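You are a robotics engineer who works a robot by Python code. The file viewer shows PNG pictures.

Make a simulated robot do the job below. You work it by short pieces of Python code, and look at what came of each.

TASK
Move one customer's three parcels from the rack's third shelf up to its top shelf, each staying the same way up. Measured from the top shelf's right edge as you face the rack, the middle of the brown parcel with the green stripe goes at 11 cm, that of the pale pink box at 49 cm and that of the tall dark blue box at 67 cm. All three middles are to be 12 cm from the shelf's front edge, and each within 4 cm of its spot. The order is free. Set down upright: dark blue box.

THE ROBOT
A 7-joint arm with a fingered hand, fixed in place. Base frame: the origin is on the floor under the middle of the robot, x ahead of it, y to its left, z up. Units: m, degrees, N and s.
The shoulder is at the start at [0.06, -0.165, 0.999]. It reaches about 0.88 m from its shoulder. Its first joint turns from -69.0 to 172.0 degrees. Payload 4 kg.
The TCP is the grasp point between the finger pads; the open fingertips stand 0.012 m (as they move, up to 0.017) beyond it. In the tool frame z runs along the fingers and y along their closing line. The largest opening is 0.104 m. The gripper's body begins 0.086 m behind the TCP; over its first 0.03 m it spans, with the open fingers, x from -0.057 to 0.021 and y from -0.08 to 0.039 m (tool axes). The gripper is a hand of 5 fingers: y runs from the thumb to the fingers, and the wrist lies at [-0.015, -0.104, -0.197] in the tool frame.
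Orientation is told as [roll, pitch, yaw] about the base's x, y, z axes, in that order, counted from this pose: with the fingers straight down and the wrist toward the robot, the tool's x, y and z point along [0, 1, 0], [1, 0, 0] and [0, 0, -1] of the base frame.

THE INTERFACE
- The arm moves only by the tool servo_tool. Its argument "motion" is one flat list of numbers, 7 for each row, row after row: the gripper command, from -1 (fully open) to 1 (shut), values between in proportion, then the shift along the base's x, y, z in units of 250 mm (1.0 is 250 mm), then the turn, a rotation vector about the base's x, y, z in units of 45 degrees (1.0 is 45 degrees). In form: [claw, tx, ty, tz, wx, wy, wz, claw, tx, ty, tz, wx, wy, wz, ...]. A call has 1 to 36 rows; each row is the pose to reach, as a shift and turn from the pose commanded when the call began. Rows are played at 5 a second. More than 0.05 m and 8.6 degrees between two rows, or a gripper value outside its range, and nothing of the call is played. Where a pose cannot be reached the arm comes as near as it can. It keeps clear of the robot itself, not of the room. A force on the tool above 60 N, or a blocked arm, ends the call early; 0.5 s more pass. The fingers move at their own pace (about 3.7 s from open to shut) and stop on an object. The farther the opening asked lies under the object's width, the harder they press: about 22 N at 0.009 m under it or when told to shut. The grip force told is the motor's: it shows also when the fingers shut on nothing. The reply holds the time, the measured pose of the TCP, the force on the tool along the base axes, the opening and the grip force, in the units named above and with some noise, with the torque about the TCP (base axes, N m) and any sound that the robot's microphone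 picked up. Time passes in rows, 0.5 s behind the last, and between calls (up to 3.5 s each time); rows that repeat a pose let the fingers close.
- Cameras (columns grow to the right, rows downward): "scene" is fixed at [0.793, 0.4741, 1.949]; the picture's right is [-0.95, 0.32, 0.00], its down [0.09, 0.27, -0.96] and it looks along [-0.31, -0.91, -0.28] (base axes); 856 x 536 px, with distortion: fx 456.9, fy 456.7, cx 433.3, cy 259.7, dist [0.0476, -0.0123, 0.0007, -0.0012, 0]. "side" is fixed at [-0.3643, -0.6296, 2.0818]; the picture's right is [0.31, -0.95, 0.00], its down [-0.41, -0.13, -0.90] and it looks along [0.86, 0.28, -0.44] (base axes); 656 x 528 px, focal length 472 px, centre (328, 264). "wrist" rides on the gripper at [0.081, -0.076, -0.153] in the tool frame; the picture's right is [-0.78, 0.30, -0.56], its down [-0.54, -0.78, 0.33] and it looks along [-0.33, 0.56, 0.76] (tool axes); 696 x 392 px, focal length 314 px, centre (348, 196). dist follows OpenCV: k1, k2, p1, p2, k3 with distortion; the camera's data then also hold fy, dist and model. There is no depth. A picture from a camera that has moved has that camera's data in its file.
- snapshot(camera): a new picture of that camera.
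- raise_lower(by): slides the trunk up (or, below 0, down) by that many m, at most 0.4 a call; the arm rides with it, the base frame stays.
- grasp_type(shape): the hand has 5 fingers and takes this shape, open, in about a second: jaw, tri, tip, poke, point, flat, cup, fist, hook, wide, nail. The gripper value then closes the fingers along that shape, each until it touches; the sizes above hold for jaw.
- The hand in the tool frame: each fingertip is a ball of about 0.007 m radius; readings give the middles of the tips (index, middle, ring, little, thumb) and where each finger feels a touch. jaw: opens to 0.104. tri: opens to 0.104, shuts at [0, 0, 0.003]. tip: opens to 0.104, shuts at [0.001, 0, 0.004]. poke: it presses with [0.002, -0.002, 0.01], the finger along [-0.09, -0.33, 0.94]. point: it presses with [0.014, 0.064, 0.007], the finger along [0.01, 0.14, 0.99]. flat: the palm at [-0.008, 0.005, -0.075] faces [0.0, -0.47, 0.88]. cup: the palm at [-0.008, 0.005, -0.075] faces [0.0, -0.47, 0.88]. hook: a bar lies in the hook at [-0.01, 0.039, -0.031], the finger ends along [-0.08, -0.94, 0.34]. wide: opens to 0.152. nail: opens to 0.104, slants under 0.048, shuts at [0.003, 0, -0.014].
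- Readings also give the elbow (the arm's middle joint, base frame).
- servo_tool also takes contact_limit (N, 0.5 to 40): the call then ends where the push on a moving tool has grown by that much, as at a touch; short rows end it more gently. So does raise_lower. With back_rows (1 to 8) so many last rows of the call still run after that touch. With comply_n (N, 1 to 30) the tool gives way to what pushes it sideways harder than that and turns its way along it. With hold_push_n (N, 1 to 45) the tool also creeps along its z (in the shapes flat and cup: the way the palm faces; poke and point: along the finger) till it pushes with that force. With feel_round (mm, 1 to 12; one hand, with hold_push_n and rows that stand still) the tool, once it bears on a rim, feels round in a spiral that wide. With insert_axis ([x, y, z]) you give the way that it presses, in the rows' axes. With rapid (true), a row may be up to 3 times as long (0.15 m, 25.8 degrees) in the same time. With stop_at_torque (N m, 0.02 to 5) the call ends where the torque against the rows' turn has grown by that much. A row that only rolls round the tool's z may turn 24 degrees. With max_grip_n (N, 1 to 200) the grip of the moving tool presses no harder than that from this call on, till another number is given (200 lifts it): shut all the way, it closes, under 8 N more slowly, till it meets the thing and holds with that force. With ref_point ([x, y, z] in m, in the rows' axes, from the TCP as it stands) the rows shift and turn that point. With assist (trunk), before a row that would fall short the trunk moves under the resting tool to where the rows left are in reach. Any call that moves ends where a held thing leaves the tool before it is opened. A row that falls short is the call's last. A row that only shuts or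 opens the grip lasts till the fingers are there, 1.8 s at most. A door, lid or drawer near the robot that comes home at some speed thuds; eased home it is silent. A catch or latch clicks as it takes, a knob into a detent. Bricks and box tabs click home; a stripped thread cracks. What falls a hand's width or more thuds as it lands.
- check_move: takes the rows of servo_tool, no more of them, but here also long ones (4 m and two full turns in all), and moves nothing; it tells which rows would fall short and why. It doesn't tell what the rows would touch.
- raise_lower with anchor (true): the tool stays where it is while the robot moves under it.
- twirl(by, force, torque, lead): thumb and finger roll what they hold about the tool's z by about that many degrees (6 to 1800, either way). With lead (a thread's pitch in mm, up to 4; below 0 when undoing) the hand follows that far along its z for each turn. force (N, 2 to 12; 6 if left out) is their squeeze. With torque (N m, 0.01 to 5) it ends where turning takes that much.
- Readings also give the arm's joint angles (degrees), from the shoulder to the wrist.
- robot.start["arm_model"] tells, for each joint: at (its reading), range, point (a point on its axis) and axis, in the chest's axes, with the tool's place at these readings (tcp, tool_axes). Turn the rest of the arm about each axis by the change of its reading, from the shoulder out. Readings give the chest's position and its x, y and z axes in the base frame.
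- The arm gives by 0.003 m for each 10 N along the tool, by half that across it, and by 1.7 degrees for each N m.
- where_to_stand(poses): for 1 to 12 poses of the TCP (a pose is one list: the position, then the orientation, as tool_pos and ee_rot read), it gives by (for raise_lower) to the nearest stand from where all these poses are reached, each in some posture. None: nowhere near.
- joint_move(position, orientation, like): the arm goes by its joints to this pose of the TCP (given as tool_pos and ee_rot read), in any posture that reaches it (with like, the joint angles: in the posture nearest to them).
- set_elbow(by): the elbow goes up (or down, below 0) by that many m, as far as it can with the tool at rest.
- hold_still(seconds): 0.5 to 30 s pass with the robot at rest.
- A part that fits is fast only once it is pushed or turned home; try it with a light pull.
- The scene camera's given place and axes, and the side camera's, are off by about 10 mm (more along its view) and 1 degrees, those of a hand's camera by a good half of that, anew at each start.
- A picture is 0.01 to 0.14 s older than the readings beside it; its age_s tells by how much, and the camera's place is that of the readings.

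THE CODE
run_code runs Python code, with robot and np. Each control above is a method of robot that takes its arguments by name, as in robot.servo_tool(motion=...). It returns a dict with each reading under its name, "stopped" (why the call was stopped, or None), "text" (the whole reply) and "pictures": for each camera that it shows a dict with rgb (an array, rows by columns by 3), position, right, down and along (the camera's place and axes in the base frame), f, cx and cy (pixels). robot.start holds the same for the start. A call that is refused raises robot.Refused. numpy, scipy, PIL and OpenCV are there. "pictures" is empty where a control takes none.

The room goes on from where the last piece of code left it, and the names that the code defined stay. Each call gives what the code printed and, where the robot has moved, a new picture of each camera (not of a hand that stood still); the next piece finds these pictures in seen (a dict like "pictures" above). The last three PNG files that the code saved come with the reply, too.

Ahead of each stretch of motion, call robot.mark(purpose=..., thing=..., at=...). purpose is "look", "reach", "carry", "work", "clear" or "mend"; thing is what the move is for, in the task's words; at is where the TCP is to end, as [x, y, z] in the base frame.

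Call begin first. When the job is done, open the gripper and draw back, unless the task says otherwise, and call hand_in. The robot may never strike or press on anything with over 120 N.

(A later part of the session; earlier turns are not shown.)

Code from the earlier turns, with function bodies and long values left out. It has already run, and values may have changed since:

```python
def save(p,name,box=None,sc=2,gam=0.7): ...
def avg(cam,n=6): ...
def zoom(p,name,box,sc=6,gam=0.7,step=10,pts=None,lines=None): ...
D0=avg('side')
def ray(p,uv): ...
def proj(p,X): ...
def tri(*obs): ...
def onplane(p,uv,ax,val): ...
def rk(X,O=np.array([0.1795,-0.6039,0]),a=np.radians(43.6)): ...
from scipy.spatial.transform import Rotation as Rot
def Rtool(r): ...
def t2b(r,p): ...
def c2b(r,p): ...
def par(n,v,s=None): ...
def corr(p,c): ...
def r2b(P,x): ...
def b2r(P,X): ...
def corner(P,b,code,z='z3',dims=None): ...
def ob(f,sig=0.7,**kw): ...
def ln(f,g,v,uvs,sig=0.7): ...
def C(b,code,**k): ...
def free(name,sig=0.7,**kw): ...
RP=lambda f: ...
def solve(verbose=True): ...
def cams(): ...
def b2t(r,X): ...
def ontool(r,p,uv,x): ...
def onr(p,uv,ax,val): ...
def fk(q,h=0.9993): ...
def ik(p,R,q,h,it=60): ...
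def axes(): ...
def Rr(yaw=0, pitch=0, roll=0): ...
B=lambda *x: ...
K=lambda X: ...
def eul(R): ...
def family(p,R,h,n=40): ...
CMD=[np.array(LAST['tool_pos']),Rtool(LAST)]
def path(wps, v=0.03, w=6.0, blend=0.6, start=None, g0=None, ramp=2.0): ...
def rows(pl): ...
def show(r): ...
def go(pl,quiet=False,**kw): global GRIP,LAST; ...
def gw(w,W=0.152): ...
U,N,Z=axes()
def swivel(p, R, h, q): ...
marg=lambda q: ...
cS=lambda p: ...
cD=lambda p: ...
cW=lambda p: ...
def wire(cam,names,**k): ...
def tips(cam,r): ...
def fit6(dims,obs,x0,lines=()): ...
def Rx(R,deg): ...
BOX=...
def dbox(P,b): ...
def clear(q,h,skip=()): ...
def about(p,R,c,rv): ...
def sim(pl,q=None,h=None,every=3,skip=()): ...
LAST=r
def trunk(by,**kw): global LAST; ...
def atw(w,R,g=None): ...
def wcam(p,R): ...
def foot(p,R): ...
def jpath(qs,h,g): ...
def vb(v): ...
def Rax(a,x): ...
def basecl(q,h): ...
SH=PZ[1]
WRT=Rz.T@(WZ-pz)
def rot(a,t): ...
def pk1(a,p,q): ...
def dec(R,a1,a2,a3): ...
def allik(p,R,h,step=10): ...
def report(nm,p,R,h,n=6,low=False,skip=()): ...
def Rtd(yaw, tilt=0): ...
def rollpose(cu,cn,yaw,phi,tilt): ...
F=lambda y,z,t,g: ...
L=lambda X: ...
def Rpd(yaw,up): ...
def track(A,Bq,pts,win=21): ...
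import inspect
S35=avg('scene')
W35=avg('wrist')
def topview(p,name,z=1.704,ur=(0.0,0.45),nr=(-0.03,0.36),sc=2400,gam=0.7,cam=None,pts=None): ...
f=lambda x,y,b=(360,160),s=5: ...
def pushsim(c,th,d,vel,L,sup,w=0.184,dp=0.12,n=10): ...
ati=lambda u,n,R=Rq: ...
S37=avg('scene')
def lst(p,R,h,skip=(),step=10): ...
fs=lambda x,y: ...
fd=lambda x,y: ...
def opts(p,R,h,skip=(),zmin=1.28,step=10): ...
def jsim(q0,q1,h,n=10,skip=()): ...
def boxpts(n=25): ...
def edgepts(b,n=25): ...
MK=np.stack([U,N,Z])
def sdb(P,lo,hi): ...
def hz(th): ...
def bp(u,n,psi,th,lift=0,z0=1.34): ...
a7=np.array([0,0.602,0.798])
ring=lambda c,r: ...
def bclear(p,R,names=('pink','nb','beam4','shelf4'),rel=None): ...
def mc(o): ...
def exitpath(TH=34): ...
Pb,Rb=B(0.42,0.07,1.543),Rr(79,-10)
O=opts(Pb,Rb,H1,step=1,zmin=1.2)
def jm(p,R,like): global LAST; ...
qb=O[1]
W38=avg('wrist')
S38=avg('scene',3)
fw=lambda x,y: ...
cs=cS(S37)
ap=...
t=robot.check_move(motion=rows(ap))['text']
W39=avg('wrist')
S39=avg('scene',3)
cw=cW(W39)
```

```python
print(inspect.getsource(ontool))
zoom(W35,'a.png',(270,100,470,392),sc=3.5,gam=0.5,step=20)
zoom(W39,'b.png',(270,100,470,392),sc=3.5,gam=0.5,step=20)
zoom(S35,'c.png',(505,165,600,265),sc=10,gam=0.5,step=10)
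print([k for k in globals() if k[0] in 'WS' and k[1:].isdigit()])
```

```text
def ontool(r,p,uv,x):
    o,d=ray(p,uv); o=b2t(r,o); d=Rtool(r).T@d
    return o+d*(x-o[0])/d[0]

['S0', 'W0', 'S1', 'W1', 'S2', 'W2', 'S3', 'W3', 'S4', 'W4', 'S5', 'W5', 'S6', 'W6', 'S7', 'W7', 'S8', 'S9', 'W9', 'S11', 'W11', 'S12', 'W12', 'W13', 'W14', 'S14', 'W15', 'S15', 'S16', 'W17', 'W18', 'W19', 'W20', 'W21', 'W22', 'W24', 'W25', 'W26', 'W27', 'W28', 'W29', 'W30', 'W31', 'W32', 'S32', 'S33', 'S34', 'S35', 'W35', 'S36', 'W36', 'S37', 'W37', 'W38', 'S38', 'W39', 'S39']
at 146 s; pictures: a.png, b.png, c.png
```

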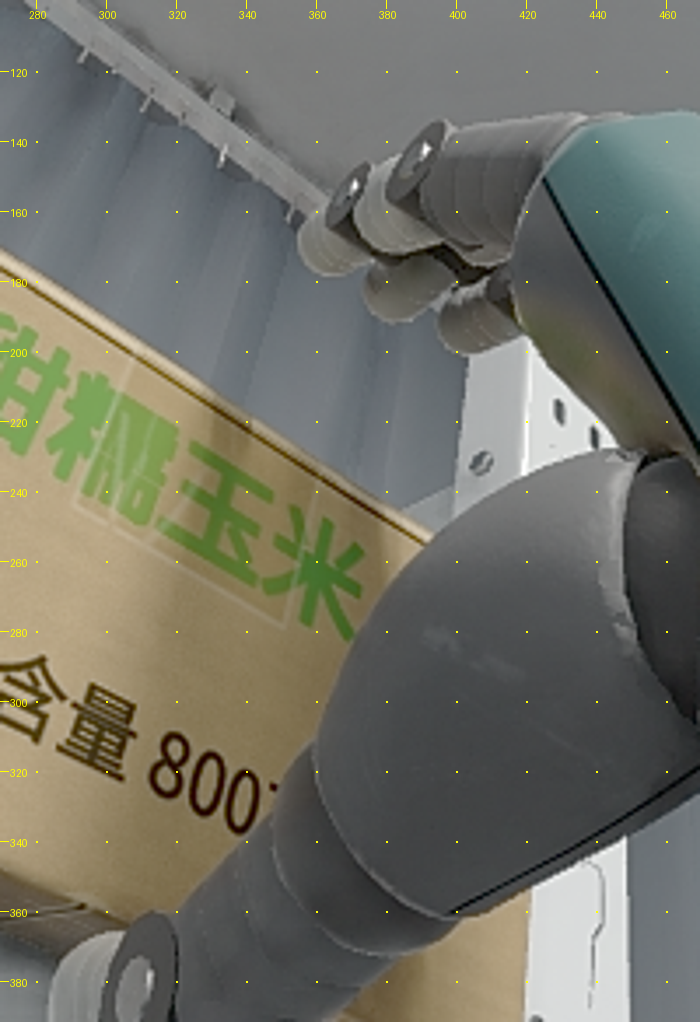

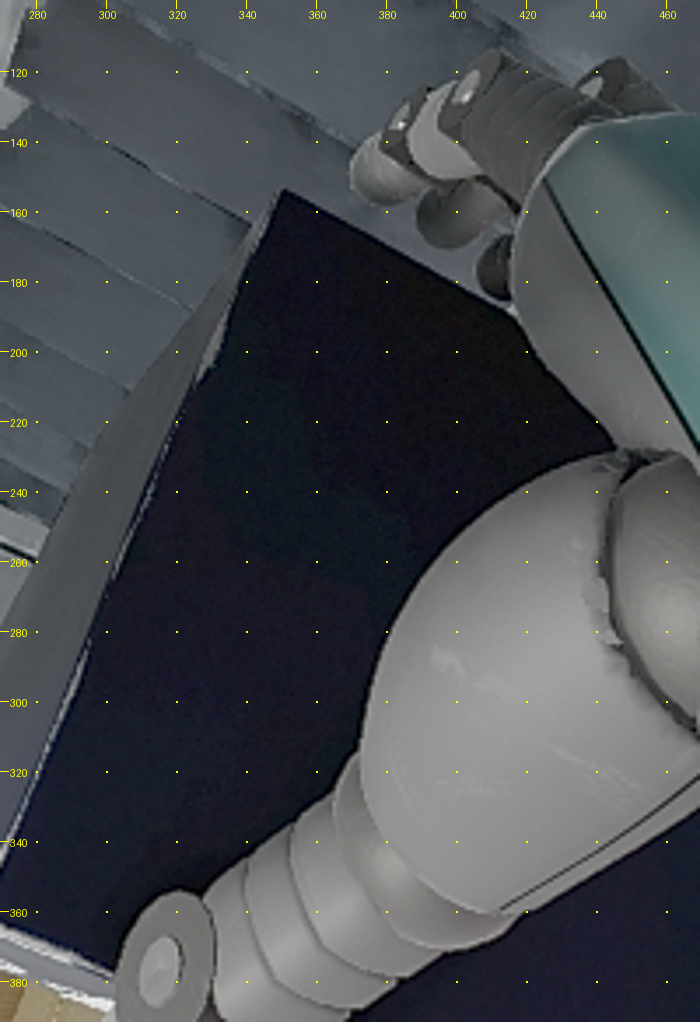

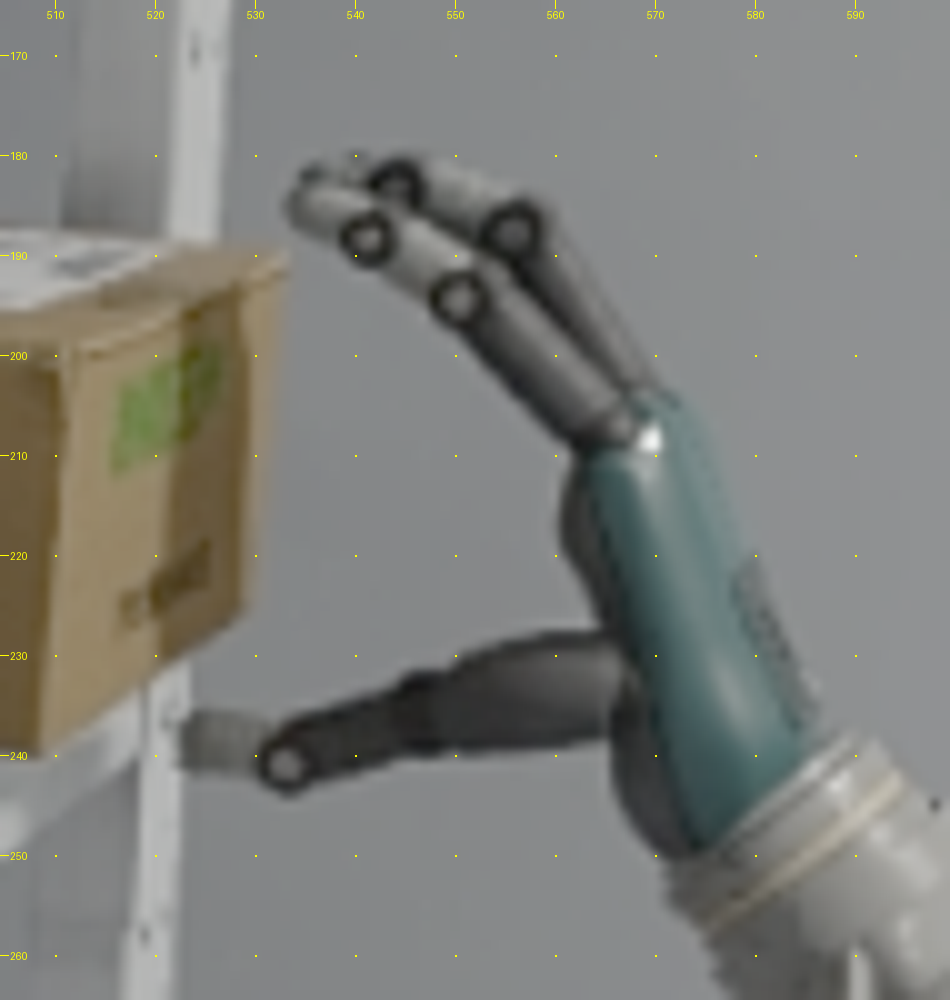

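```python
Pg=B(0.4637,0.160,1.517);Rg=Rr(90,-12)
pl=[((CMD[0]+Pg)/2,Rg,gw(0.142)),(Pg,Rg,gw(0.137)),(Pg,Rg,gw(0.13)),(Pg,Rg,gw(0.095))]+[(Pg,Rg,gw(0.095))]*3
r=go(pl)
W40=avg('wrist');S40=avg('scene',3);D40=avg('side',3)
cw=cW(W40)
zoom(W40,'a.png',(150,100,500,392),sc=3.5,gam=0.45,step=20,pts=proj(cw,[B(0.453,0.099,1.539),B(0.453,0.222,1.539),B(0.622,0.099,1.539),B(0.622,0.222,1.539)]))
zoom(S40,'b.png',(330,280,610,480),sc=4.5,gam=0.6,step=20,pts=tips(cS(S40),LAST))
```

```text
time: 148.7
tool_pos: [0.6211, -0.3893, 1.516]
ee_rot: [102.1, 0.1, -44.8]
contact_force: [-1.9, 0.2, 0.4]
mean force: [-1.39, 0.73, 0.14]
torque: [-0.05, -0.03, -0.1]
grip_width: 0.1276
grip_force: 12.1
shape: wide
fingertips: [[0.0059, 0.0706, -0.0039], [-0.0103, 0.0689, -0.0026], [-0.0287, 0.0693, -0.0057], [-0.0429, 0.067, -0.0254], [0.0016, -0.0691, -0.0041]]
touch: [[0.0054, 0.0639, -0.011], [-0.0109, 0.0641, -0.0028], [-0.0279, 0.0644, -0.0122], [-0.0444, 0.0638, -0.0217], [-0.0006, -0.0621, -0.0135]]
joint angles: [140.9, 74.7, -111.8, 87.2, 85.8, -19.2, 111.5]
elbow: [0.1362, -0.4897, 1.3068]
joints allow a turn about the tool's z of: [100.0, -20.0]
trunk travel left (down, up): [-0.725, 0.185]
chest position: [0.0023, -0.0055, 1.2297]
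chest axes: [[1.0, -0.0001, -0.0013], [0.0001, 1.0, 0.004], [0.0013, -0.004, 1.0]]
  rack tcp [0.4633 0.1612 1.516 ] elbow [ 0.0506 -0.1124  1.3068]
at 149 s; pictures: scene, wrist, side, a.png, b.png
```

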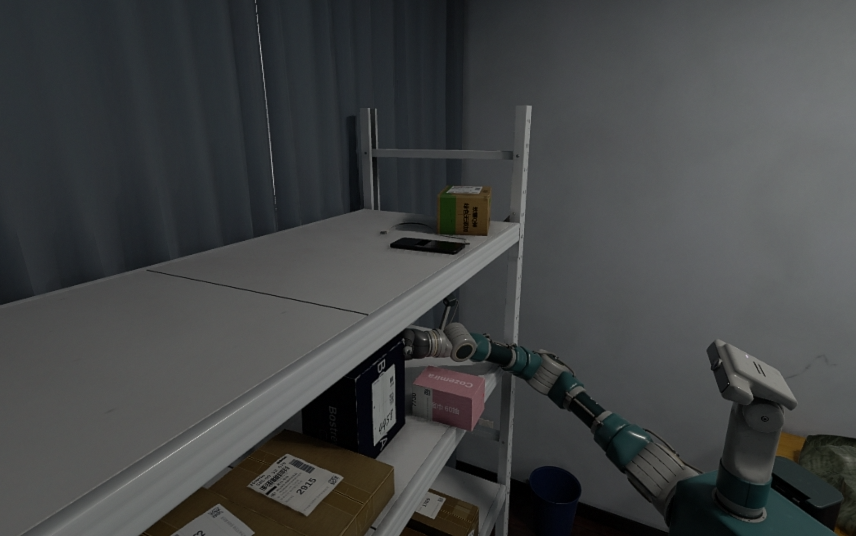

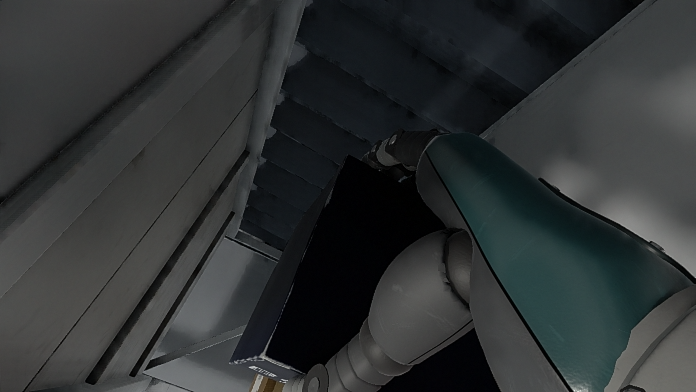

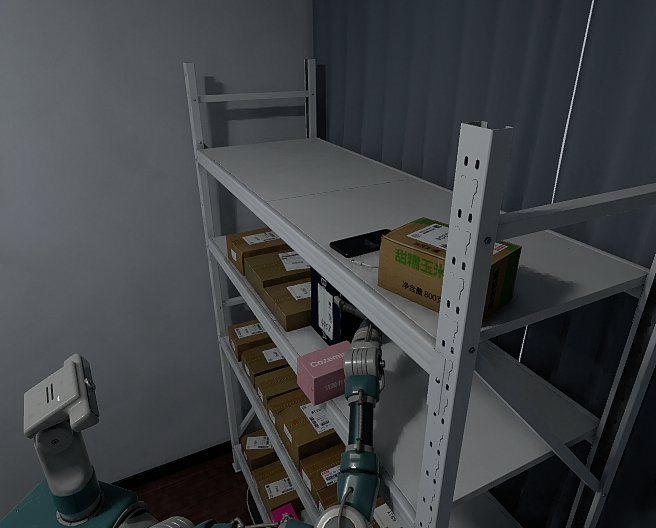

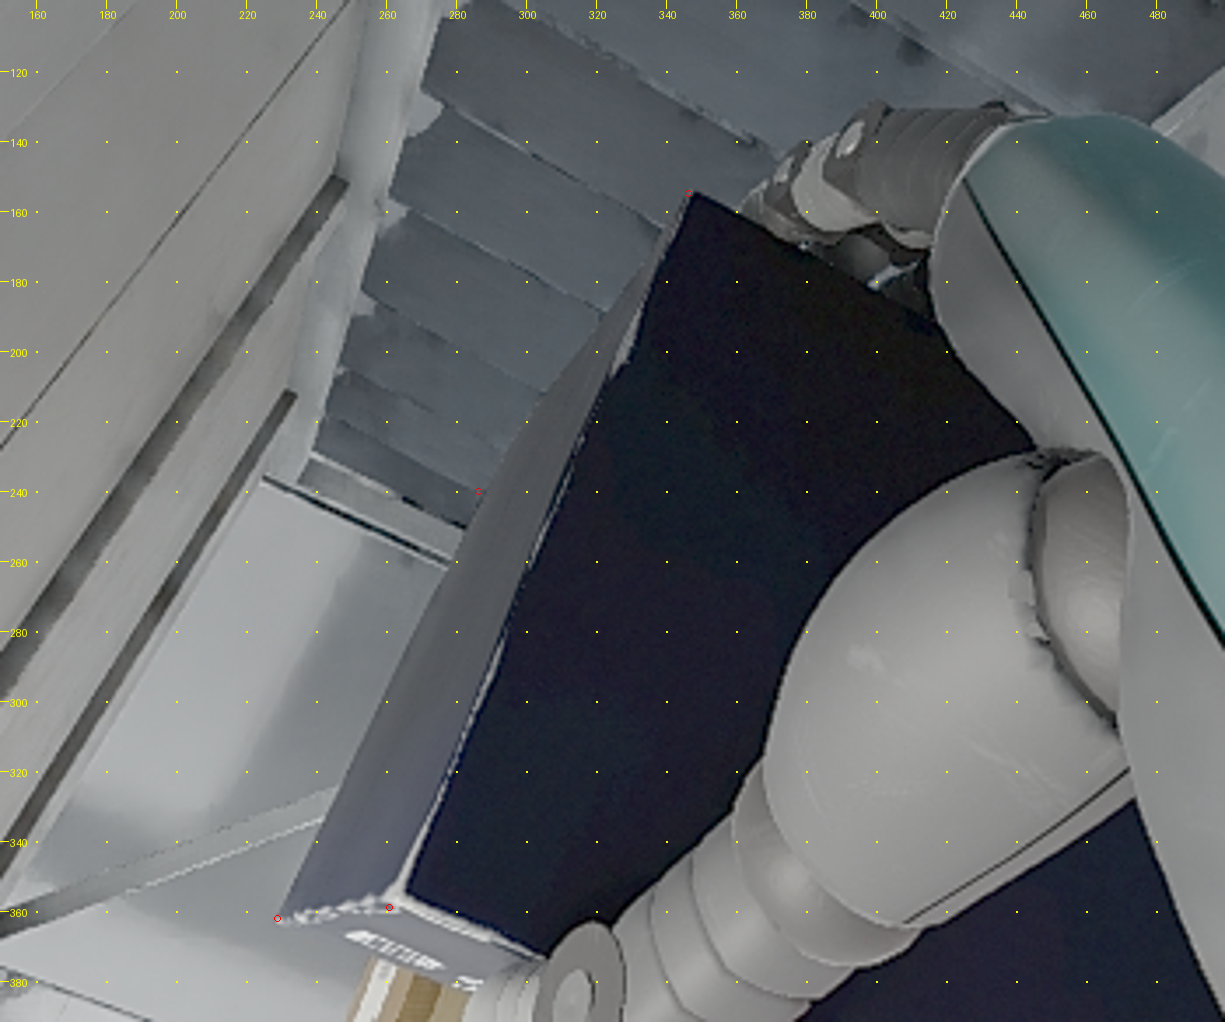

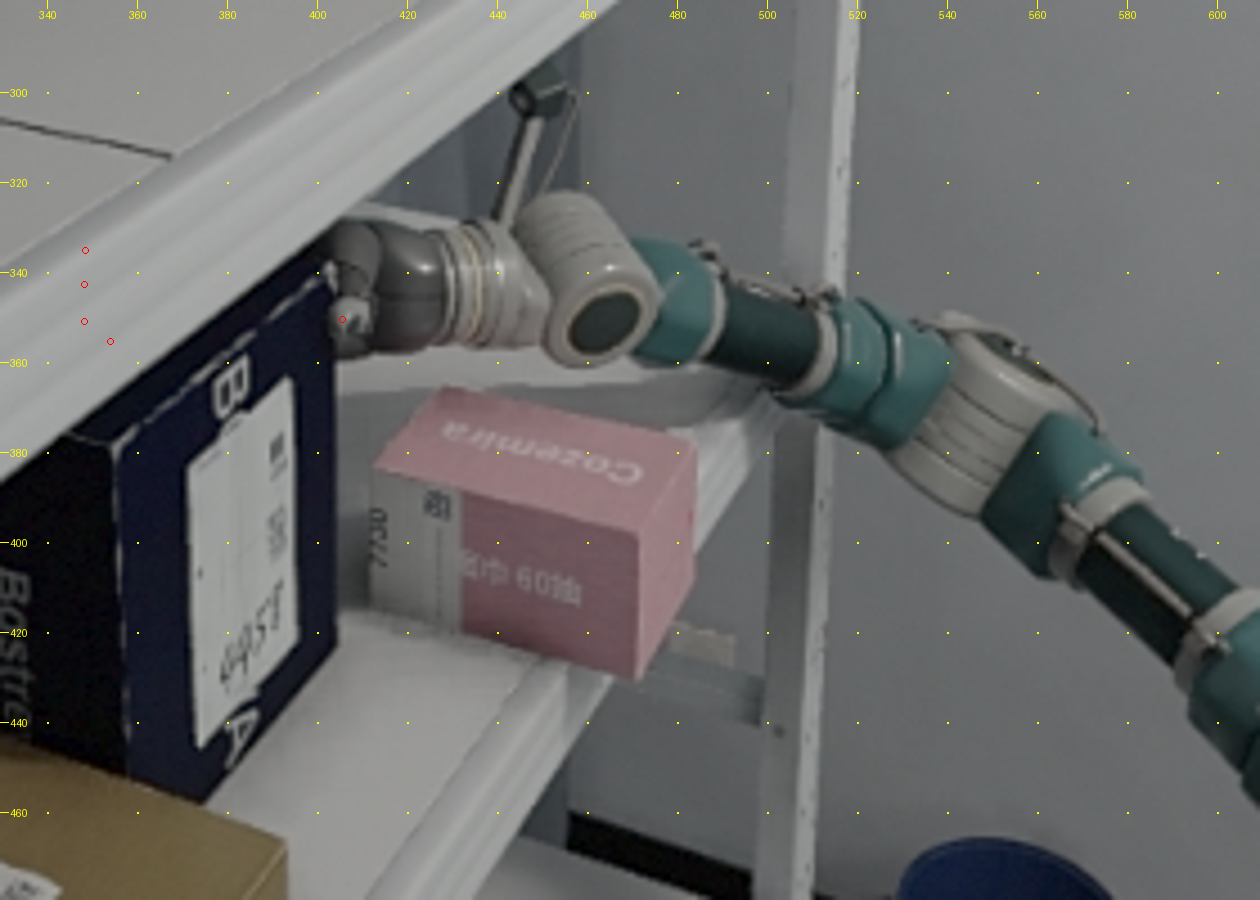

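```python
aa,bb,ph=0.011,0.023,12
robot.mark(purpose='carry',thing='tall dark blue box',at=[float(x) for x in B(0.596,0.12,1.879)])
gB=gw(0.09)
pl=path([(*bp(0.459,0.156,90,2.5),gB),(*bp(0.459,0.13,90,3),gB)],v=0.008,w=2)
pl+=pl[-1:]*2
r=go(pl)
W41=avg('wrist');S41=avg('scene',3);D41=avg('side',3)
TP=[(264,357),(229,362),(347,154),(270,372)]
print(track(W40,W41,TP,15))
print('F rack',MK@np.array(r['mean force']),'T',MK@np.array(r['torque']))
zoom(W41,'a.png',(150,100,500,392),sc=3.5,gam=0.45,step=20)
zoom(S41,'b.png',(330,280,610,480),sc=4.5,gam=0.6,step=20,pts=tips(cS(S41),LAST))
```

```text
time: 151.5
tool_pos: [0.5956, -0.3708, 1.5243]
ee_rot: [98.8, -0.2, -44.5]
contact_force: [0.8, -1.0, -3.9]
mean force: [0.05, -1.12, -3.55]
torque: [-0.24, -0.11, -0.2]
grip_width: 0.1244
grip_force: 22.3
shape: wide
fingertips: [[0.0053, 0.0689, -0.0038], [-0.0118, 0.0679, -0.0014], [-0.0275, 0.068, -0.0048], [-0.0443, 0.0643, -0.0249], [-0.0001, -0.0675, -0.0033]]
touch: [[0.0056, 0.0636, -0.0101], [-0.0116, 0.0621, -0.0029], [-0.0276, 0.0627, -0.0104], [-0.0453, 0.0642, -0.0202], [0.0005, -0.0623, -0.0127]]
joint angles: [144.2, 76.4, -109.7, 92.2, 82.9, -26.8, 113.2]
elbow: [0.1228, -0.4906, 1.3081]
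joints allow a turn about the tool's z of: [110.0, -30.0]
trunk travel left (down, up): [-0.725, 0.185]
chest position: [0.003, -0.0045, 1.2294]
chest axes: [[1.0, 0.0, -0.0021], [0.0, 1.0, 0.0046], [0.0021, -0.0046, 1.0]]
  rack tcp [0.4585 0.1301 1.5243] elbow [ 0.0405 -0.1213  1.3081]
[[0.07, 0.05], [6.86, -14.92], [-0.25, 1.17], [-1.78, 1.2]]
F rack [-0.7601  0.8241 -3.55  ] T [-0.2471 -0.093  -0.2   ]
at 152 s; pictures: scene, wrist, side, a.png, b.png
```

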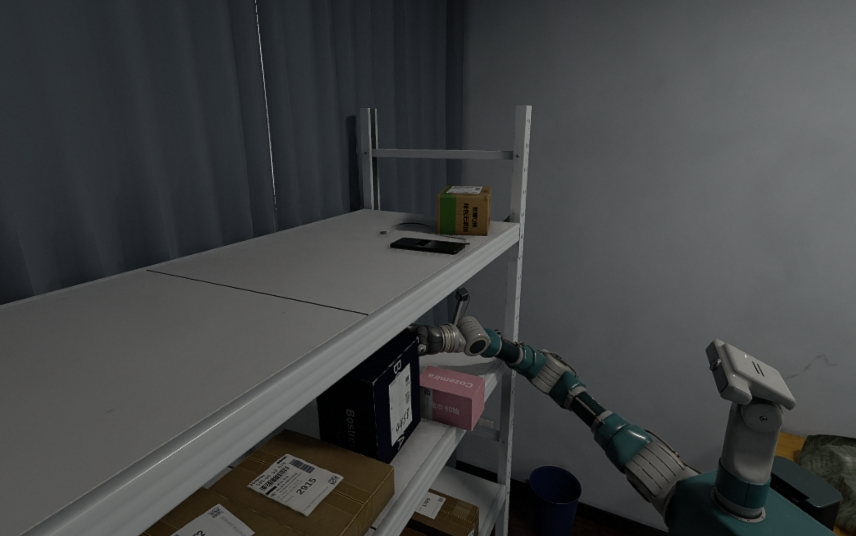

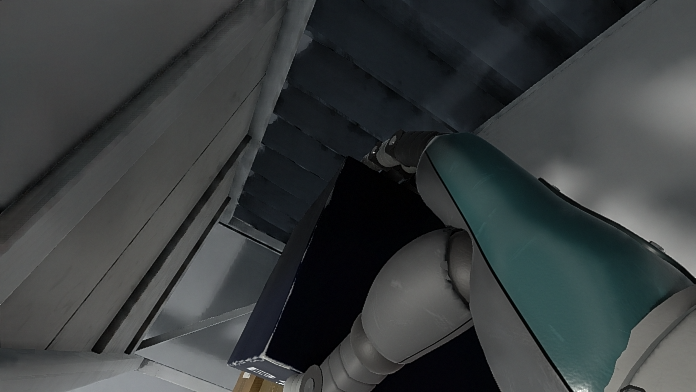

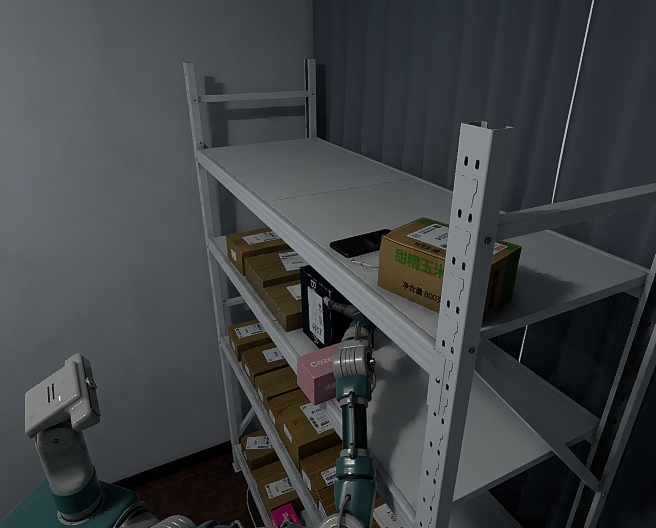

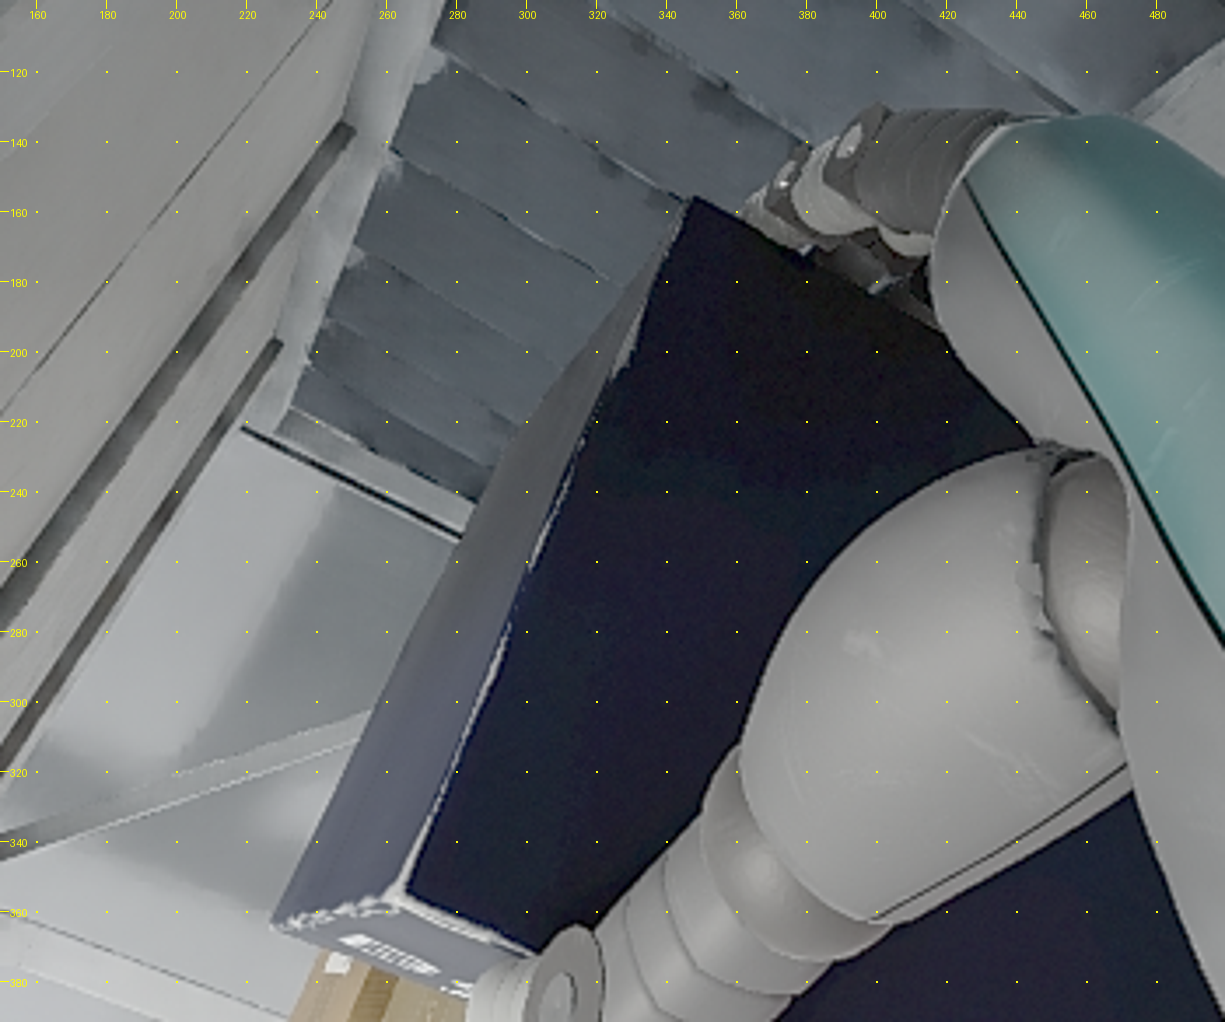

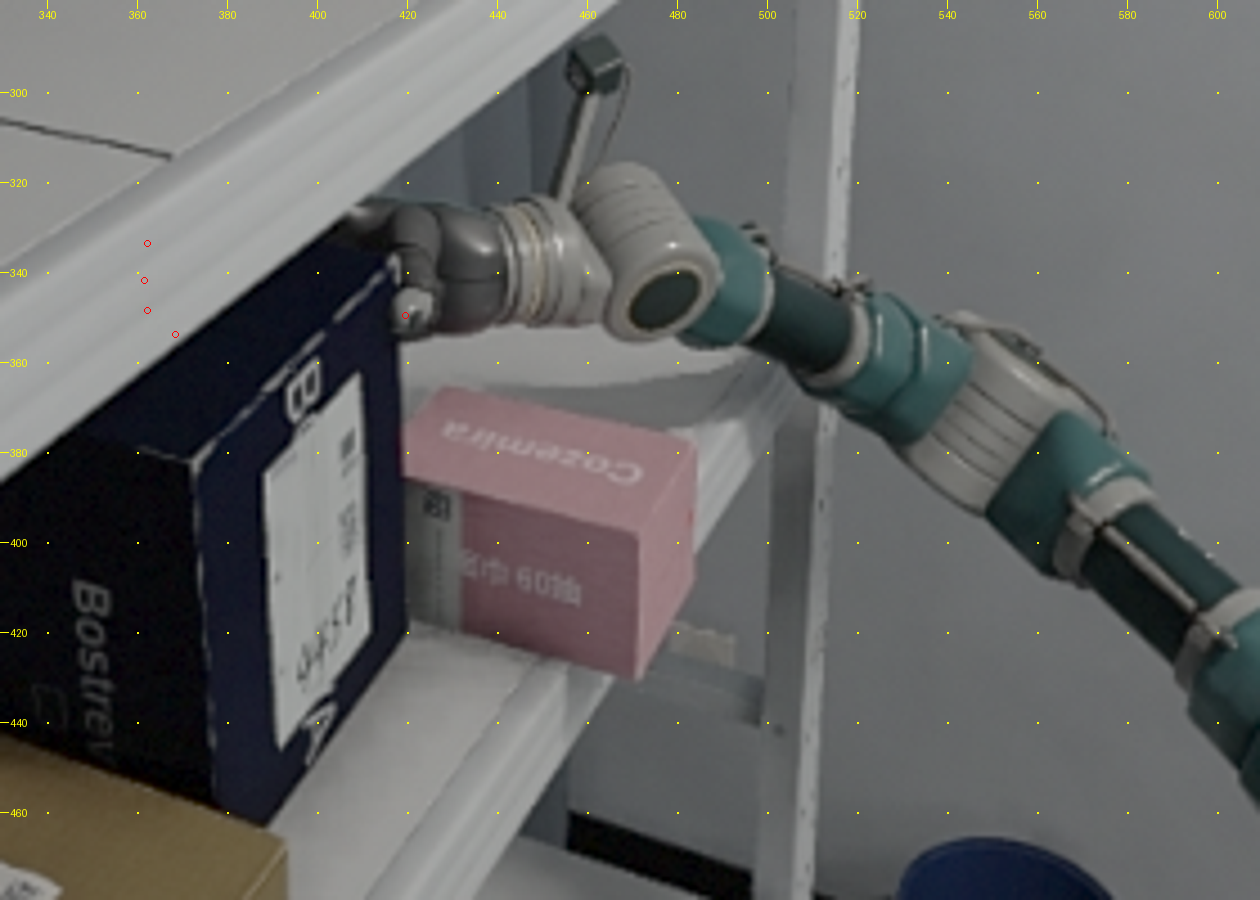

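```python
DW=0.0615
def Rb3(psi,th,rho): return Rot.from_rotvec(-np.radians(rho)*Rr(psi)[:,2]).as_matrix()@Rr(psi,th)
def lowpose(u,n,z,psi,th,rho,y=-DW):
    # pose that puts the point y of the box's low edge at (u,n,z)
    Rb=Rb3(psi,th,rho); return B(u,n,z)-Rb@[bb-0.2,y,0.17-aa],Rb3(psi,th-ph,rho)
wd=lambda p,R,h=1.413:np.linalg.norm(p+R@WRT-SH-[0,0,h])
print(Rb3(90,45,15)[:,1]@Z)
for th in(40,44,48):
    for rho in(0,8,12,16,20,25):
        s=''
        for psi in(45,60,75,90):
            for u in(0.46,0.50):
                ns=[n for n in np.arange(-0.2,0.15,0.002) if wd(*lowpose(u,n,1.71,psi,th,rho))<0.654]
                s+=' | %d u%.2f n%6.3f'%(psi,u,max(ns) if ns else np.nan)
        print(th,rho,s)
```

```text
0.2588190451025208
40 0  | 45 u0.46 n-0.050 | 45 u0.50 n-0.086 | 60 u0.46 n-0.060 | 60 u0.50 n-0.082 | 75 u0.46 n-0.090 | 75 u0.50 n-0.106 | 90 u0.46 n-0.134 | 90 u0.50 n-0.146
40 8  | 45 u0.46 n-0.012 | 45 u0.50 n-0.056 | 60 u0.46 n-0.006 | 60 u0.50 n-0.032 | 75 u0.46 n-0.028 | 75 u0.50 n-0.044 | 90 u0.46 n-0.066 | 90 u0.50 n-0.076
40 12  | 45 u0.46 n 0.010 | 45 u0.50 n-0.034 | 60 u0.46 n 0.024 | 60 u0.50 n-0.002 | 75 u0.46 n 0.008 | 75 u0.50 n-0.008 | 90 u0.46 n-0.028 | 90 u0.50 n-0.038
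40 16  | 45 u0.46 n 0.036 | 45 u0.50 n-0.010 | 60 u0.46 n 0.058 | 60 u0.50 n 0.032 | 75 u0.46 n 0.046 | 75 u0.50 n 0.030 | 90 u0.46 n 0.010 | 90 u0.50 n 0.002
40 20  | 45 u0.46 n 0.064 | 45 u0.50 n 0.018 | 60 u0.46 n 0.092 | 60 u0.50 n 0.066 | 75 u0.46 n 0.084 | 75 u0.50 n 0.068 | 90 u0.46 n 0.050 | 90 u0.50 n 0.042
40 25  | 45 u0.46 n 0.100 | 45 u0.50 n 0.056 | 60 u0.46 n 0.136 | 60 u0.50 n 0.110 | 75 u0.46 n 0.132 | 75 u0.50 n 0.116 | 90 u0.46 n 0.100 | 90 u0.50 n 0.092
44 0  | 45 u0.46 n-0.132 | 45 u0.50 n   nan | 60 u0.46 n-0.126 | 60 u0.50 n-0.164 | 75 u0.46 n-0.144 | 75 u0.50 n-0.172 | 90 u0.46 n-0.178 | 90 u0.50 n-0.200
44 8  | 45 u0.46 n-0.094 | 45 u0.50 n   nan | 60 u0.46 n-0.068 | 60 u0.50 n-0.108 | 75 u0.46 n-0.074 | 75 u0.50 n-0.100 | 90 u0.46 n-0.104 | 90 u0.50 n-0.122
44 12  | 45 u0.46 n-0.068 | 45 u0.50 n-0.178 | 60 u0.46 n-0.032 | 60 u0.50 n-0.072 | 75 u0.46 n-0.036 | 75 u0.50 n-0.060 | 90 u0.46 n-0.062 | 90 u0.50 n-0.078
44 16  | 45 u0.46 n-0.038 | 45 u0.50 n-0.128 | 60 u0.46 n 0.004 | 60 u0.50 n-0.034 | 75 u0.46 n 0.006 | 75 u0.50 n-0.016 | 90 u0.46 n-0.018 | 90 u0.50 n-0.032
44 20  | 45 u0.46 n-0.006 | 45 u0.50 n-0.084 | 60 u0.46 n 0.042 | 60 u0.50 n 0.006 | 75 u0.46 n 0.048 | 75 u0.50 n 0.026 | 90 u0.46 n 0.026 | 90 u0.50 n 0.012
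44 25  | 45 u0.46 n 0.036 | 45 u0.50 n-0.032 | 60 u0.46 n 0.090 | 60 u0.50 n 0.056 | 75 u0.46 n 0.102 | 75 u0.50 n 0.082 | 90 u0.46 n 0.080 | 90 u0.50 n 0.068
48 0  | 45 u0.46 n   nan | 45 u0.50 n   nan | 60 u0.46 n   nan | 60 u0.50 n   nan | 75 u0.46 n   nan | 75 u0.50 n   nan | 90 u0.46 n   nan | 90 u0.50 n   nan
48 8  | 45 u0.46 n   nan | 45 u0.50 n   nan | 60 u0.46 n-0.150 | 60 u0.50 n   nan | 75 u0.46 n-0.134 | 75 u0.50 n-0.182 | 90 u0.46 n-0.148 | 90 u0.50 n-0.180
48 12  | 45 u0.46 n   nan | 45 u0.50 n   nan | 60 u0.46 n-0.106 | 60 u0.50 n   nan | 75 u0.46 n-0.088 | 75 u0.50 n-0.128 | 90 u0.46 n-0.100 | 90 u0.50 n-0.126
48 16  | 45 u0.46 n-0.170 | 45 u0.50 n   nan | 60 u0.46 n-0.062 | 60 u0.50 n-0.132 | 75 u0.46 n-0.040 | 75 u0.50 n-0.074 | 90 u0.46 n-0.050 | 90 u0.50 n-0.072
48 20  | 45 u0.46 n-0.106 | 45 u0.50 n   nan | 60 u0.46 n-0.016 | 60 u0.50 n-0.074 | 75 u0.46 n 0.008 | 75 u0.50 n-0.024 | 90 u0.46 n-0.002 | 90 u0.50 n-0.020
48 25  | 45 u0.46 n-0.046 | 45 u0.50 n   nan | 60 u0.46 n 0.038 | 60 u0.50 n-0.010 | 75 u0.46 n 0.066 | 75 u0.50 n 0.040 | 90 u0.46 n 0.060 | 90 u0.50 n 0.042
at 152 s; pictures: none, as the robot has not moved
```

```python
cs=cS(S41);cw=cW(W41)
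f2=lambda x,y:f(x,y,(330,280),4.5); f3=lambda x,y:f(x,y,(150,100),3.5)
x=fit6((0.17,0.123,0.2),[(cs,'TFL',f2(194,464)),(cs,'TFR',f2(398,255)),(cs,'BFR',f2(408,630)),(cw,'TFR',f3(401,896)),(cw,'TBR',f3(692,195)),(cw,'TFL',f3(269,925))],[0.53,0.13,1.445],lines=[(cs,'TFL','BFL',f2(214,800))])
for th in(3,8,13,18,24,30,36,40,44,48):
    s=''
    for n in(0.1,0.07,0.05,0.04,0.03,0.02):
        best=max((mc(bclear(*bp(u,n,90,th),names=('pink','nb'))),u) for u in np.arange(0.43,0.60,0.002))
        s+=' n%.2f:%3d@%.3f hand%3d'%(n,best[0]*1000,best[1],1000*bclear(*bp(best[1],n,90,th))['hand'][0])
    print('th%2d z%.4f'%(th,1.34+hz(th)),s)
```

```text
centre [0.5294 0.1296 1.442 ] rot(u,n,z) [ 0.1864  2.8352 -1.3689] rms 0.6312536799354096
  BFL [0.6079 0.0665 1.3378]
  BFR [0.4381 0.0705 1.3462]
  BBL [0.6108 0.1895 1.3381]
  BBR [0.4411 0.1935 1.3465]
th 3 z1.5251  n0.10: 15@0.458 hand 29 n0.07: 15@0.458 hand 29 n0.05: 15@0.458 hand 29 n0.04: 15@0.458 hand 29 n0.03: 15@0.458 hand 29 n0.02: 15@0.458 hand 29
th 8 z1.5374  n0.10: 12@0.472 hand 16 n0.07: 12@0.472 hand 17 n0.05: 12@0.472 hand 26 n0.04: 12@0.472 hand 33 n0.03: 12@0.472 hand 40 n0.02: 12@0.472 hand 48
th13 z1.5482  n0.10: 11@0.486 hand -9 n0.07: 11@0.486 hand -6 n0.05: 11@0.486 hand 10 n0.04: 11@0.486 hand 19 n0.03: 11@0.486 hand 28 n0.02: 11@0.486 hand 38
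th18 z1.5575  n0.10: 10@0.500 hand-32 n0.07: 10@0.500 hand-14 n0.05: 10@0.500 hand  6 n0.04: 10@0.500 hand 16 n0.03: 10@0.500 hand 26 n0.02: 10@0.500 hand 36
th24 z1.5664  n0.10: 11@0.516 hand-39 n0.07: 11@0.516 hand-14 n0.05: 11@0.516 hand  6 n0.04: 11@0.516 hand 16 n0.03: 11@0.516 hand 26 n0.02: 11@0.516 hand 36
th30 z1.5728  n0.10: 11@0.532 hand-25 n0.07: 11@0.532 hand-14 n0.05: 11@0.532 hand  6 n0.04: 11@0.532 hand 14 n0.03: 11@0.532 hand 16 n0.02: 11@0.532 hand 18
th36 z1.5767  n0.10: 18@0.538 hand-38 n0.07: 18@0.538 hand-12 n0.05: 18@0.538 hand -4 n0.04: 18@0.538 hand  0 n0.03: 18@0.538 hand  0 n0.02: 18@0.538 hand  8
th40 z1.5778  n0.10: 21@0.544 hand-43 n0.07: 21@0.544 hand-13 n0.05: 21@0.544 hand -9 n0.04: 21@0.544 hand -9 n0.03: 21@0.544 hand  0 n0.02: 21@0.544 hand  0
th44 z1.5778  n0.10: 24@0.548 hand-43 n0.07: 24@0.548 hand-14 n0.05: 24@0.548 hand-14 n0.04: 24@0.548 hand-10 n0.03: 24@0.548 hand -3 n0.02: 24@0.548 hand -5
th48 z1.5766  n0.10: 24@0.554 hand-43 n0.07: 24@0.554 hand-14 n0.05: 24@0.554 hand-14 n0.04: 24@0.554 hand-13 n0.03: 24@0.554 hand -6 n0.02: 24@0.554 hand-10
at 152 s; pictures: none, as the robot has not moved
```

```python
r35={'tool_pos':[0.2171,-0.4834,1.754],'ee_rot':[179.0,-81.2,135.4]}
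c35=cS(S35); f4=lambda x,y:f(x,y,(505,165),10)
for nm,xy in(('tip',(310,205)),('dip',(368,240)),('pip',(460,298)),('mcp',(628,432)),('mcp back',(680,400)),('back',(740,560)),('back2',(835,745)),('mid',(690,620)),('ring c',(790,805)),('mid pip',(515,200))):
    print(nm,np.round(ontool(r35,c35,f4(*xy),0.01),3))
def ball(c,r): 
    d=np.array([[i,j,k] for i in(-1,0,1) for j in(-1,0,1) for k in(-1,0,1) if i or j or k],float); return np.array(c)+r*d/np.linalg.norm(d,axis=1)[:,None]
HS=np.vstack([ring(WRT+a7*s,0.037) for s in(0.03,0.055,0.08)]+[ball([x,y,z],0.013) for x in(0.011,-0.045) for y,z in((0.014,-0.083),(-0.005,-0.093),(-0.025,-0.105),(-0.05,-0.12))]+[ball([0.008,0.035,-0.06],0.009),ball([0.008,0.052,-0.04],0.009),ball([0.005,-0.05,-0.09],0.016)])
def rest(u,n,psi,th,rho=0,lift=0,z0=1.34):
    P=boxpts(60)@(MK@Rb3(psi,th,rho)).T; m=P[:,1]+n>0.006
    return B(u,n,z0+lift-P[m,2].min()),Rb3(psi,th-ph,rho)
for psi,th,rho,lift in((90,30,0,0),(87,34,5,0),(83,38,11,0),(79,41,16,0),(76,43,20,0),(76,43,20,0.006),(70,43,20,0.006),(76,46,24,0.006),(88,43,0,0.006)):
    s=''
    for n in(0.03,0.02,0.01,0.0,-0.01,-0.02):
        best=max((mc(bclear(*rest(u,n,psi,th,rho,lift),names=('pink','nb'))),u) for u in np.arange(0.5,0.60,0.002))
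        p,R=rest(best[1],n,psi,th,rho,lift)
        s+=' |n%.2f:%3d@%.3f hand%3d c%.3f'%(n,best[0]*1000,best[1],1000*bclear(p,R)['hand'][0],K(p+Rb3(psi,th,rho)@[bb-0.2,-DW,0.17-aa])[1])
    print(psi,th,rho,lift,s)
```

```text
tip [0.01  0.065 0.001]
dip [ 0.01   0.06  -0.014]
pip [ 0.01   0.052 -0.037]
mcp [ 0.01   0.031 -0.081]
mcp back [ 0.01  0.04 -0.09]
back [ 0.01   0.008 -0.112]
back2 [ 0.01  -0.028 -0.142]
mid [ 0.01  -0.008 -0.105]
ring c [ 0.01  -0.044 -0.136]
mid pip [ 0.01   0.076 -0.044]
90 30 0 0  |n0.03: 11@0.532 hand 22 c-0.031 |n0.02: 11@0.532 hand 23 c-0.041 |n0.01: 11@0.532 hand 27 c-0.051 |n0.00: 11@0.532 hand 27 c-0.061 |n-0.01: 11@0.532 hand 30 c-0.071 |n-0.02: 11@0.532 hand 30 c-0.081
87 34 5 0  |n0.03: 16@0.536 hand 14 c-0.009 |n0.02: 16@0.538 hand 17 c-0.019 |n0.01: 16@0.538 hand 18 c-0.029 |n0.00: 16@0.538 hand 20 c-0.039 |n-0.01: 16@0.538 hand 22 c-0.049 |n-0.02: 16@0.540 hand 25 c-0.059
83 38 11 0  |n0.03: 20@0.540 hand  5 c0.017 |n0.02: 21@0.542 hand  6 c0.007 |n0.01: 21@0.542 hand  8 c-0.003 |n0.00: 21@0.544 hand 11 c-0.013 |n-0.01: 21@0.546 hand 15 c-0.023 |n-0.02: 21@0.546 hand 23 c-0.033
79 41 16 0  |n0.03: 21@0.542 hand  1 c0.037 |n0.02: 22@0.542 hand  1 c0.027 |n0.01: 24@0.544 hand  1 c0.017 |n0.00: 25@0.546 hand  7 c0.007 |n-0.01: 25@0.548 hand 16 c-0.003 |n-0.02: 25@0.550 hand 19 c-0.013
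76 43 20 0  |n0.03: 22@0.546 hand  0 c0.052 |n0.02: 22@0.546 hand  0 c0.042 |n0.01: 22@0.546 hand  4 c0.032 |n0.00: 23@0.548 hand 10 c0.022 |n-0.01: 26@0.550 hand 10 c0.012 |n-0.02: 27@0.552 hand 15 c0.002
76 43 20 0.006  |n0.03: 26@0.546 hand -6 c0.052 |n0.02: 26@0.546 hand -4 c0.042 |n0.01: 26@0.546 hand  2 c0.032 |n0.00: 27@0.548 hand  4 c0.022 |n-0.01: 30@0.550 hand  4 c0.012 |n-0.02: 31@0.552 hand 10 c0.002
70 43 20 0.006  |n0.03: 29@0.544 hand -6 c0.051 |n0.02: 29@0.544 hand  0 c0.041 |n0.01: 29@0.544 hand  4 c0.031 |n0.00: 29@0.544 hand  4 c0.021 |n-0.01: 31@0.546 hand  6 c0.011 |n-0.02: 31@0.550 hand 11 c0.001
76 46 24 0.006  |n0.03: 26@0.552 hand -6 c0.065 |n0.02: 26@0.552 hand -2 c0.055 |n0.01: 26@0.552 hand  3 c0.045 |n0.00: 26@0.552 hand  3 c0.035 |n-0.01: 27@0.554 hand  4 c0.025 |n-0.02: 30@0.556 hand  6 c0.015
88 43 0 0.006  |n0.03: 27@0.548 hand -7 c-0.032 |n0.02: 27@0.548 hand -3 c-0.042 |n0.01: 27@0.548 hand -2 c-0.052 |n0.00: 27@0.548 hand  0 c-0.062 |n-0.01: 27@0.548 hand  2 c-0.072 |n-0.02: 27@0.548 hand  5 c-0.082
at 152 s; pictures: none, as the robot has not moved
```

```python
HS=np.vstack([ring(WRT+a7*s,0.036) for s in(0.03,0.055,0.085)]+[ball([x,y,z],0.013) for x in(0.010,-0.045) for y,z in((0.03,-0.082),(0.011,-0.094),(-0.008,-0.105),(-0.028,-0.12))]+[ball([0.008,0.042,-0.06],0.009),ball([0.008,0.055,-0.038],0.009),ball([-0.011,0.075,-0.044],0.009),ball([0.005,-0.045,-0.09],0.016)])
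pl=path([(*bp(0.458,0.075,90,3),gB),(*bp(0.472,0.047,90,8),gB),(*bp(0.486,0.034,90,13),gB),(*bp(0.5,0.03,90,18),gB),(*bp(0.516,0.03,90,24),gB),(*bp(0.527,0.03,90,28),gB)],v=0.012,w=2.2,blend=0.8)
pl+=pl[-1:]*2
print(len(pl)); sim(pl,skip=('blue',))
print([mc(bclear(p,R)) for p,R,g in pl])
t=robot.check_move(motion=rows(pl))['text']; print(t[:40])
if t.startswith('every') and min(mc(bclear(p,R)) for p,R,g in pl)>0.008: r=go(pl)
W42=avg('wrist');S42=avg('scene',3);D42=avg('side',3)
TP=[(264,357),(347,156),(262,372),(296,290)]
print(track(W41,W42,TP,15))
print('F rack',MK@np.array(r['mean force']),'T',MK@np.array(r['torque']))
zoom(W42,'a.png',(150,100,500,392),sc=3.5,gam=0.45,step=20)
zoom(S42,'b.png',(330,240,610,500),sc=4,gam=0.6,step=20,pts=tips(cS(S42),LAST))
zoom(D42,'c.png',(230,220,430,420),sc=5,gam=0.6,step=20)
```

```text
21
0 [ 144.   76. -110.   92.   83.  -26.  113.] e0.0001 tcp [0.459 0.127 1.525] elb [ 0.04 -0.12  1.3 ] (0.028, 'flange', 'pink') (0.03, 'pink')
3 [ 146.   79. -109.   98.   76.  -30.  121.] e0.0000 tcp [0.458 0.095 1.525] elb [ 0.03 -0.13  1.3 ] (0.028, 'flange', 'pink') (0.03, 'pink')
6 [ 148.   78. -108.  103.   74.  -36.  125.] e0.0000 tcp [0.464 0.063 1.53 ] elb [ 0.03 -0.13  1.3 ] (0.034, 'cam', 'beam4') (0.04, 'pink')
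9 [ 151.   74. -107.  102.   77.  -44.  122.] e0.0000 tcp [0.48  0.04  1.544] elb [ 0.04 -0.13  1.33] (0.022, 'cam', 'beam4') (0.064, 'pink')
12 [ 152.   68. -107.   97.   83.  -49.  116.] e0.0000 tcp [0.498 0.031 1.556] elb [ 0.06 -0.13  1.36] (0.02, 'cam', 'beam4') (0.086, 'pink')
15 [ 153.   62. -106.   91.   88.  -54.  110.] e0.0000 tcp [0.515 0.03  1.566] elb [ 0.08 -0.13  1.38] (0.021, 'cam', 'beam4') (0.095, 'shelf4')
18 [ 153.   58. -106.   86.   91.  -58.  106.] e0.0000 tcp [0.527 0.03  1.571] elb [ 0.1  -0.13  1.4 ] (0.021, 'cam', 'beam4') (0.09, 'shelf4')
20 [ 153.   58. -106.   86.   91.  -58.  106.] e0.0000 tcp [0.527 0.03  1.571] elb [ 0.1  -0.13  1.4 ] (0.021, 'cam', 'beam4') (0.09, 'shelf4')
[0.014, 0.014, 0.014, 0.014, 0.014, 0.014, 0.014, 0.013, 0.012, 0.012, 0.011, 0.011, 0.01, 0.01, 0.01, 0.011, 0.011, 0.011, 0.011, 0.011, 0.011]
every row is in reach
fingertips at the 
time: 156.8
tool_pos: [0.5729, -0.2522, 1.5705]
ee_rot: [74.0, 0.4, -44.5]
contact_force: [-1.0, 0.5, -4.3]
mean force: [-0.14, 0.83, -4.51]
torque: [0.03, -0.05, 0.09]
grip_width: 0.1244
grip_force: 22.4
shape: wide
fingertips: [[0.0047, 0.0676, -0.0033], [-0.0118, 0.0679, -0.0014], [-0.0274, 0.0665, -0.0035], [-0.0448, 0.0629, -0.0222], [-0.0006, -0.0694, -0.0041]]
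touch: [[0.0051, 0.0627, -0.0098], [-0.0112, 0.0621, -0.003], [-0.028, 0.0617, -0.0093], [-0.0458, 0.062, -0.0176], [-0.0003, -0.0626, -0.0127]]
joint angles: [150.3, 58.1, -102.0, 86.7, 89.0, -59.9, 106.7]
elbow: [0.1579, -0.4457, 1.398]
joints allow a turn about the tool's z of: [90.0, -50.0]
trunk travel left (down, up): [-0.725, 0.185]
chest position: [0.003, -0.0047, 1.2284]
chest axes: [[1.0, 0.0001, -0.002], [-0.0001, 1.0, 0.0034], [0.002, -0.0034, 1.0]]
  rack tcp [0.5267 0.0305 1.5705] elbow [ 0.0971 -0.128   1.398 ]
[[-1.98, 1.36], [3.53, 21.75], [-4.59, 0.02], [-1.06, 0.92]]
F rack [ 0.4908 -0.6838 -4.51  ] T [-0.0144  0.0565  0.09  ]
at 157 s; pictures: scene, wrist, side, a.png, b.png, c.png
```

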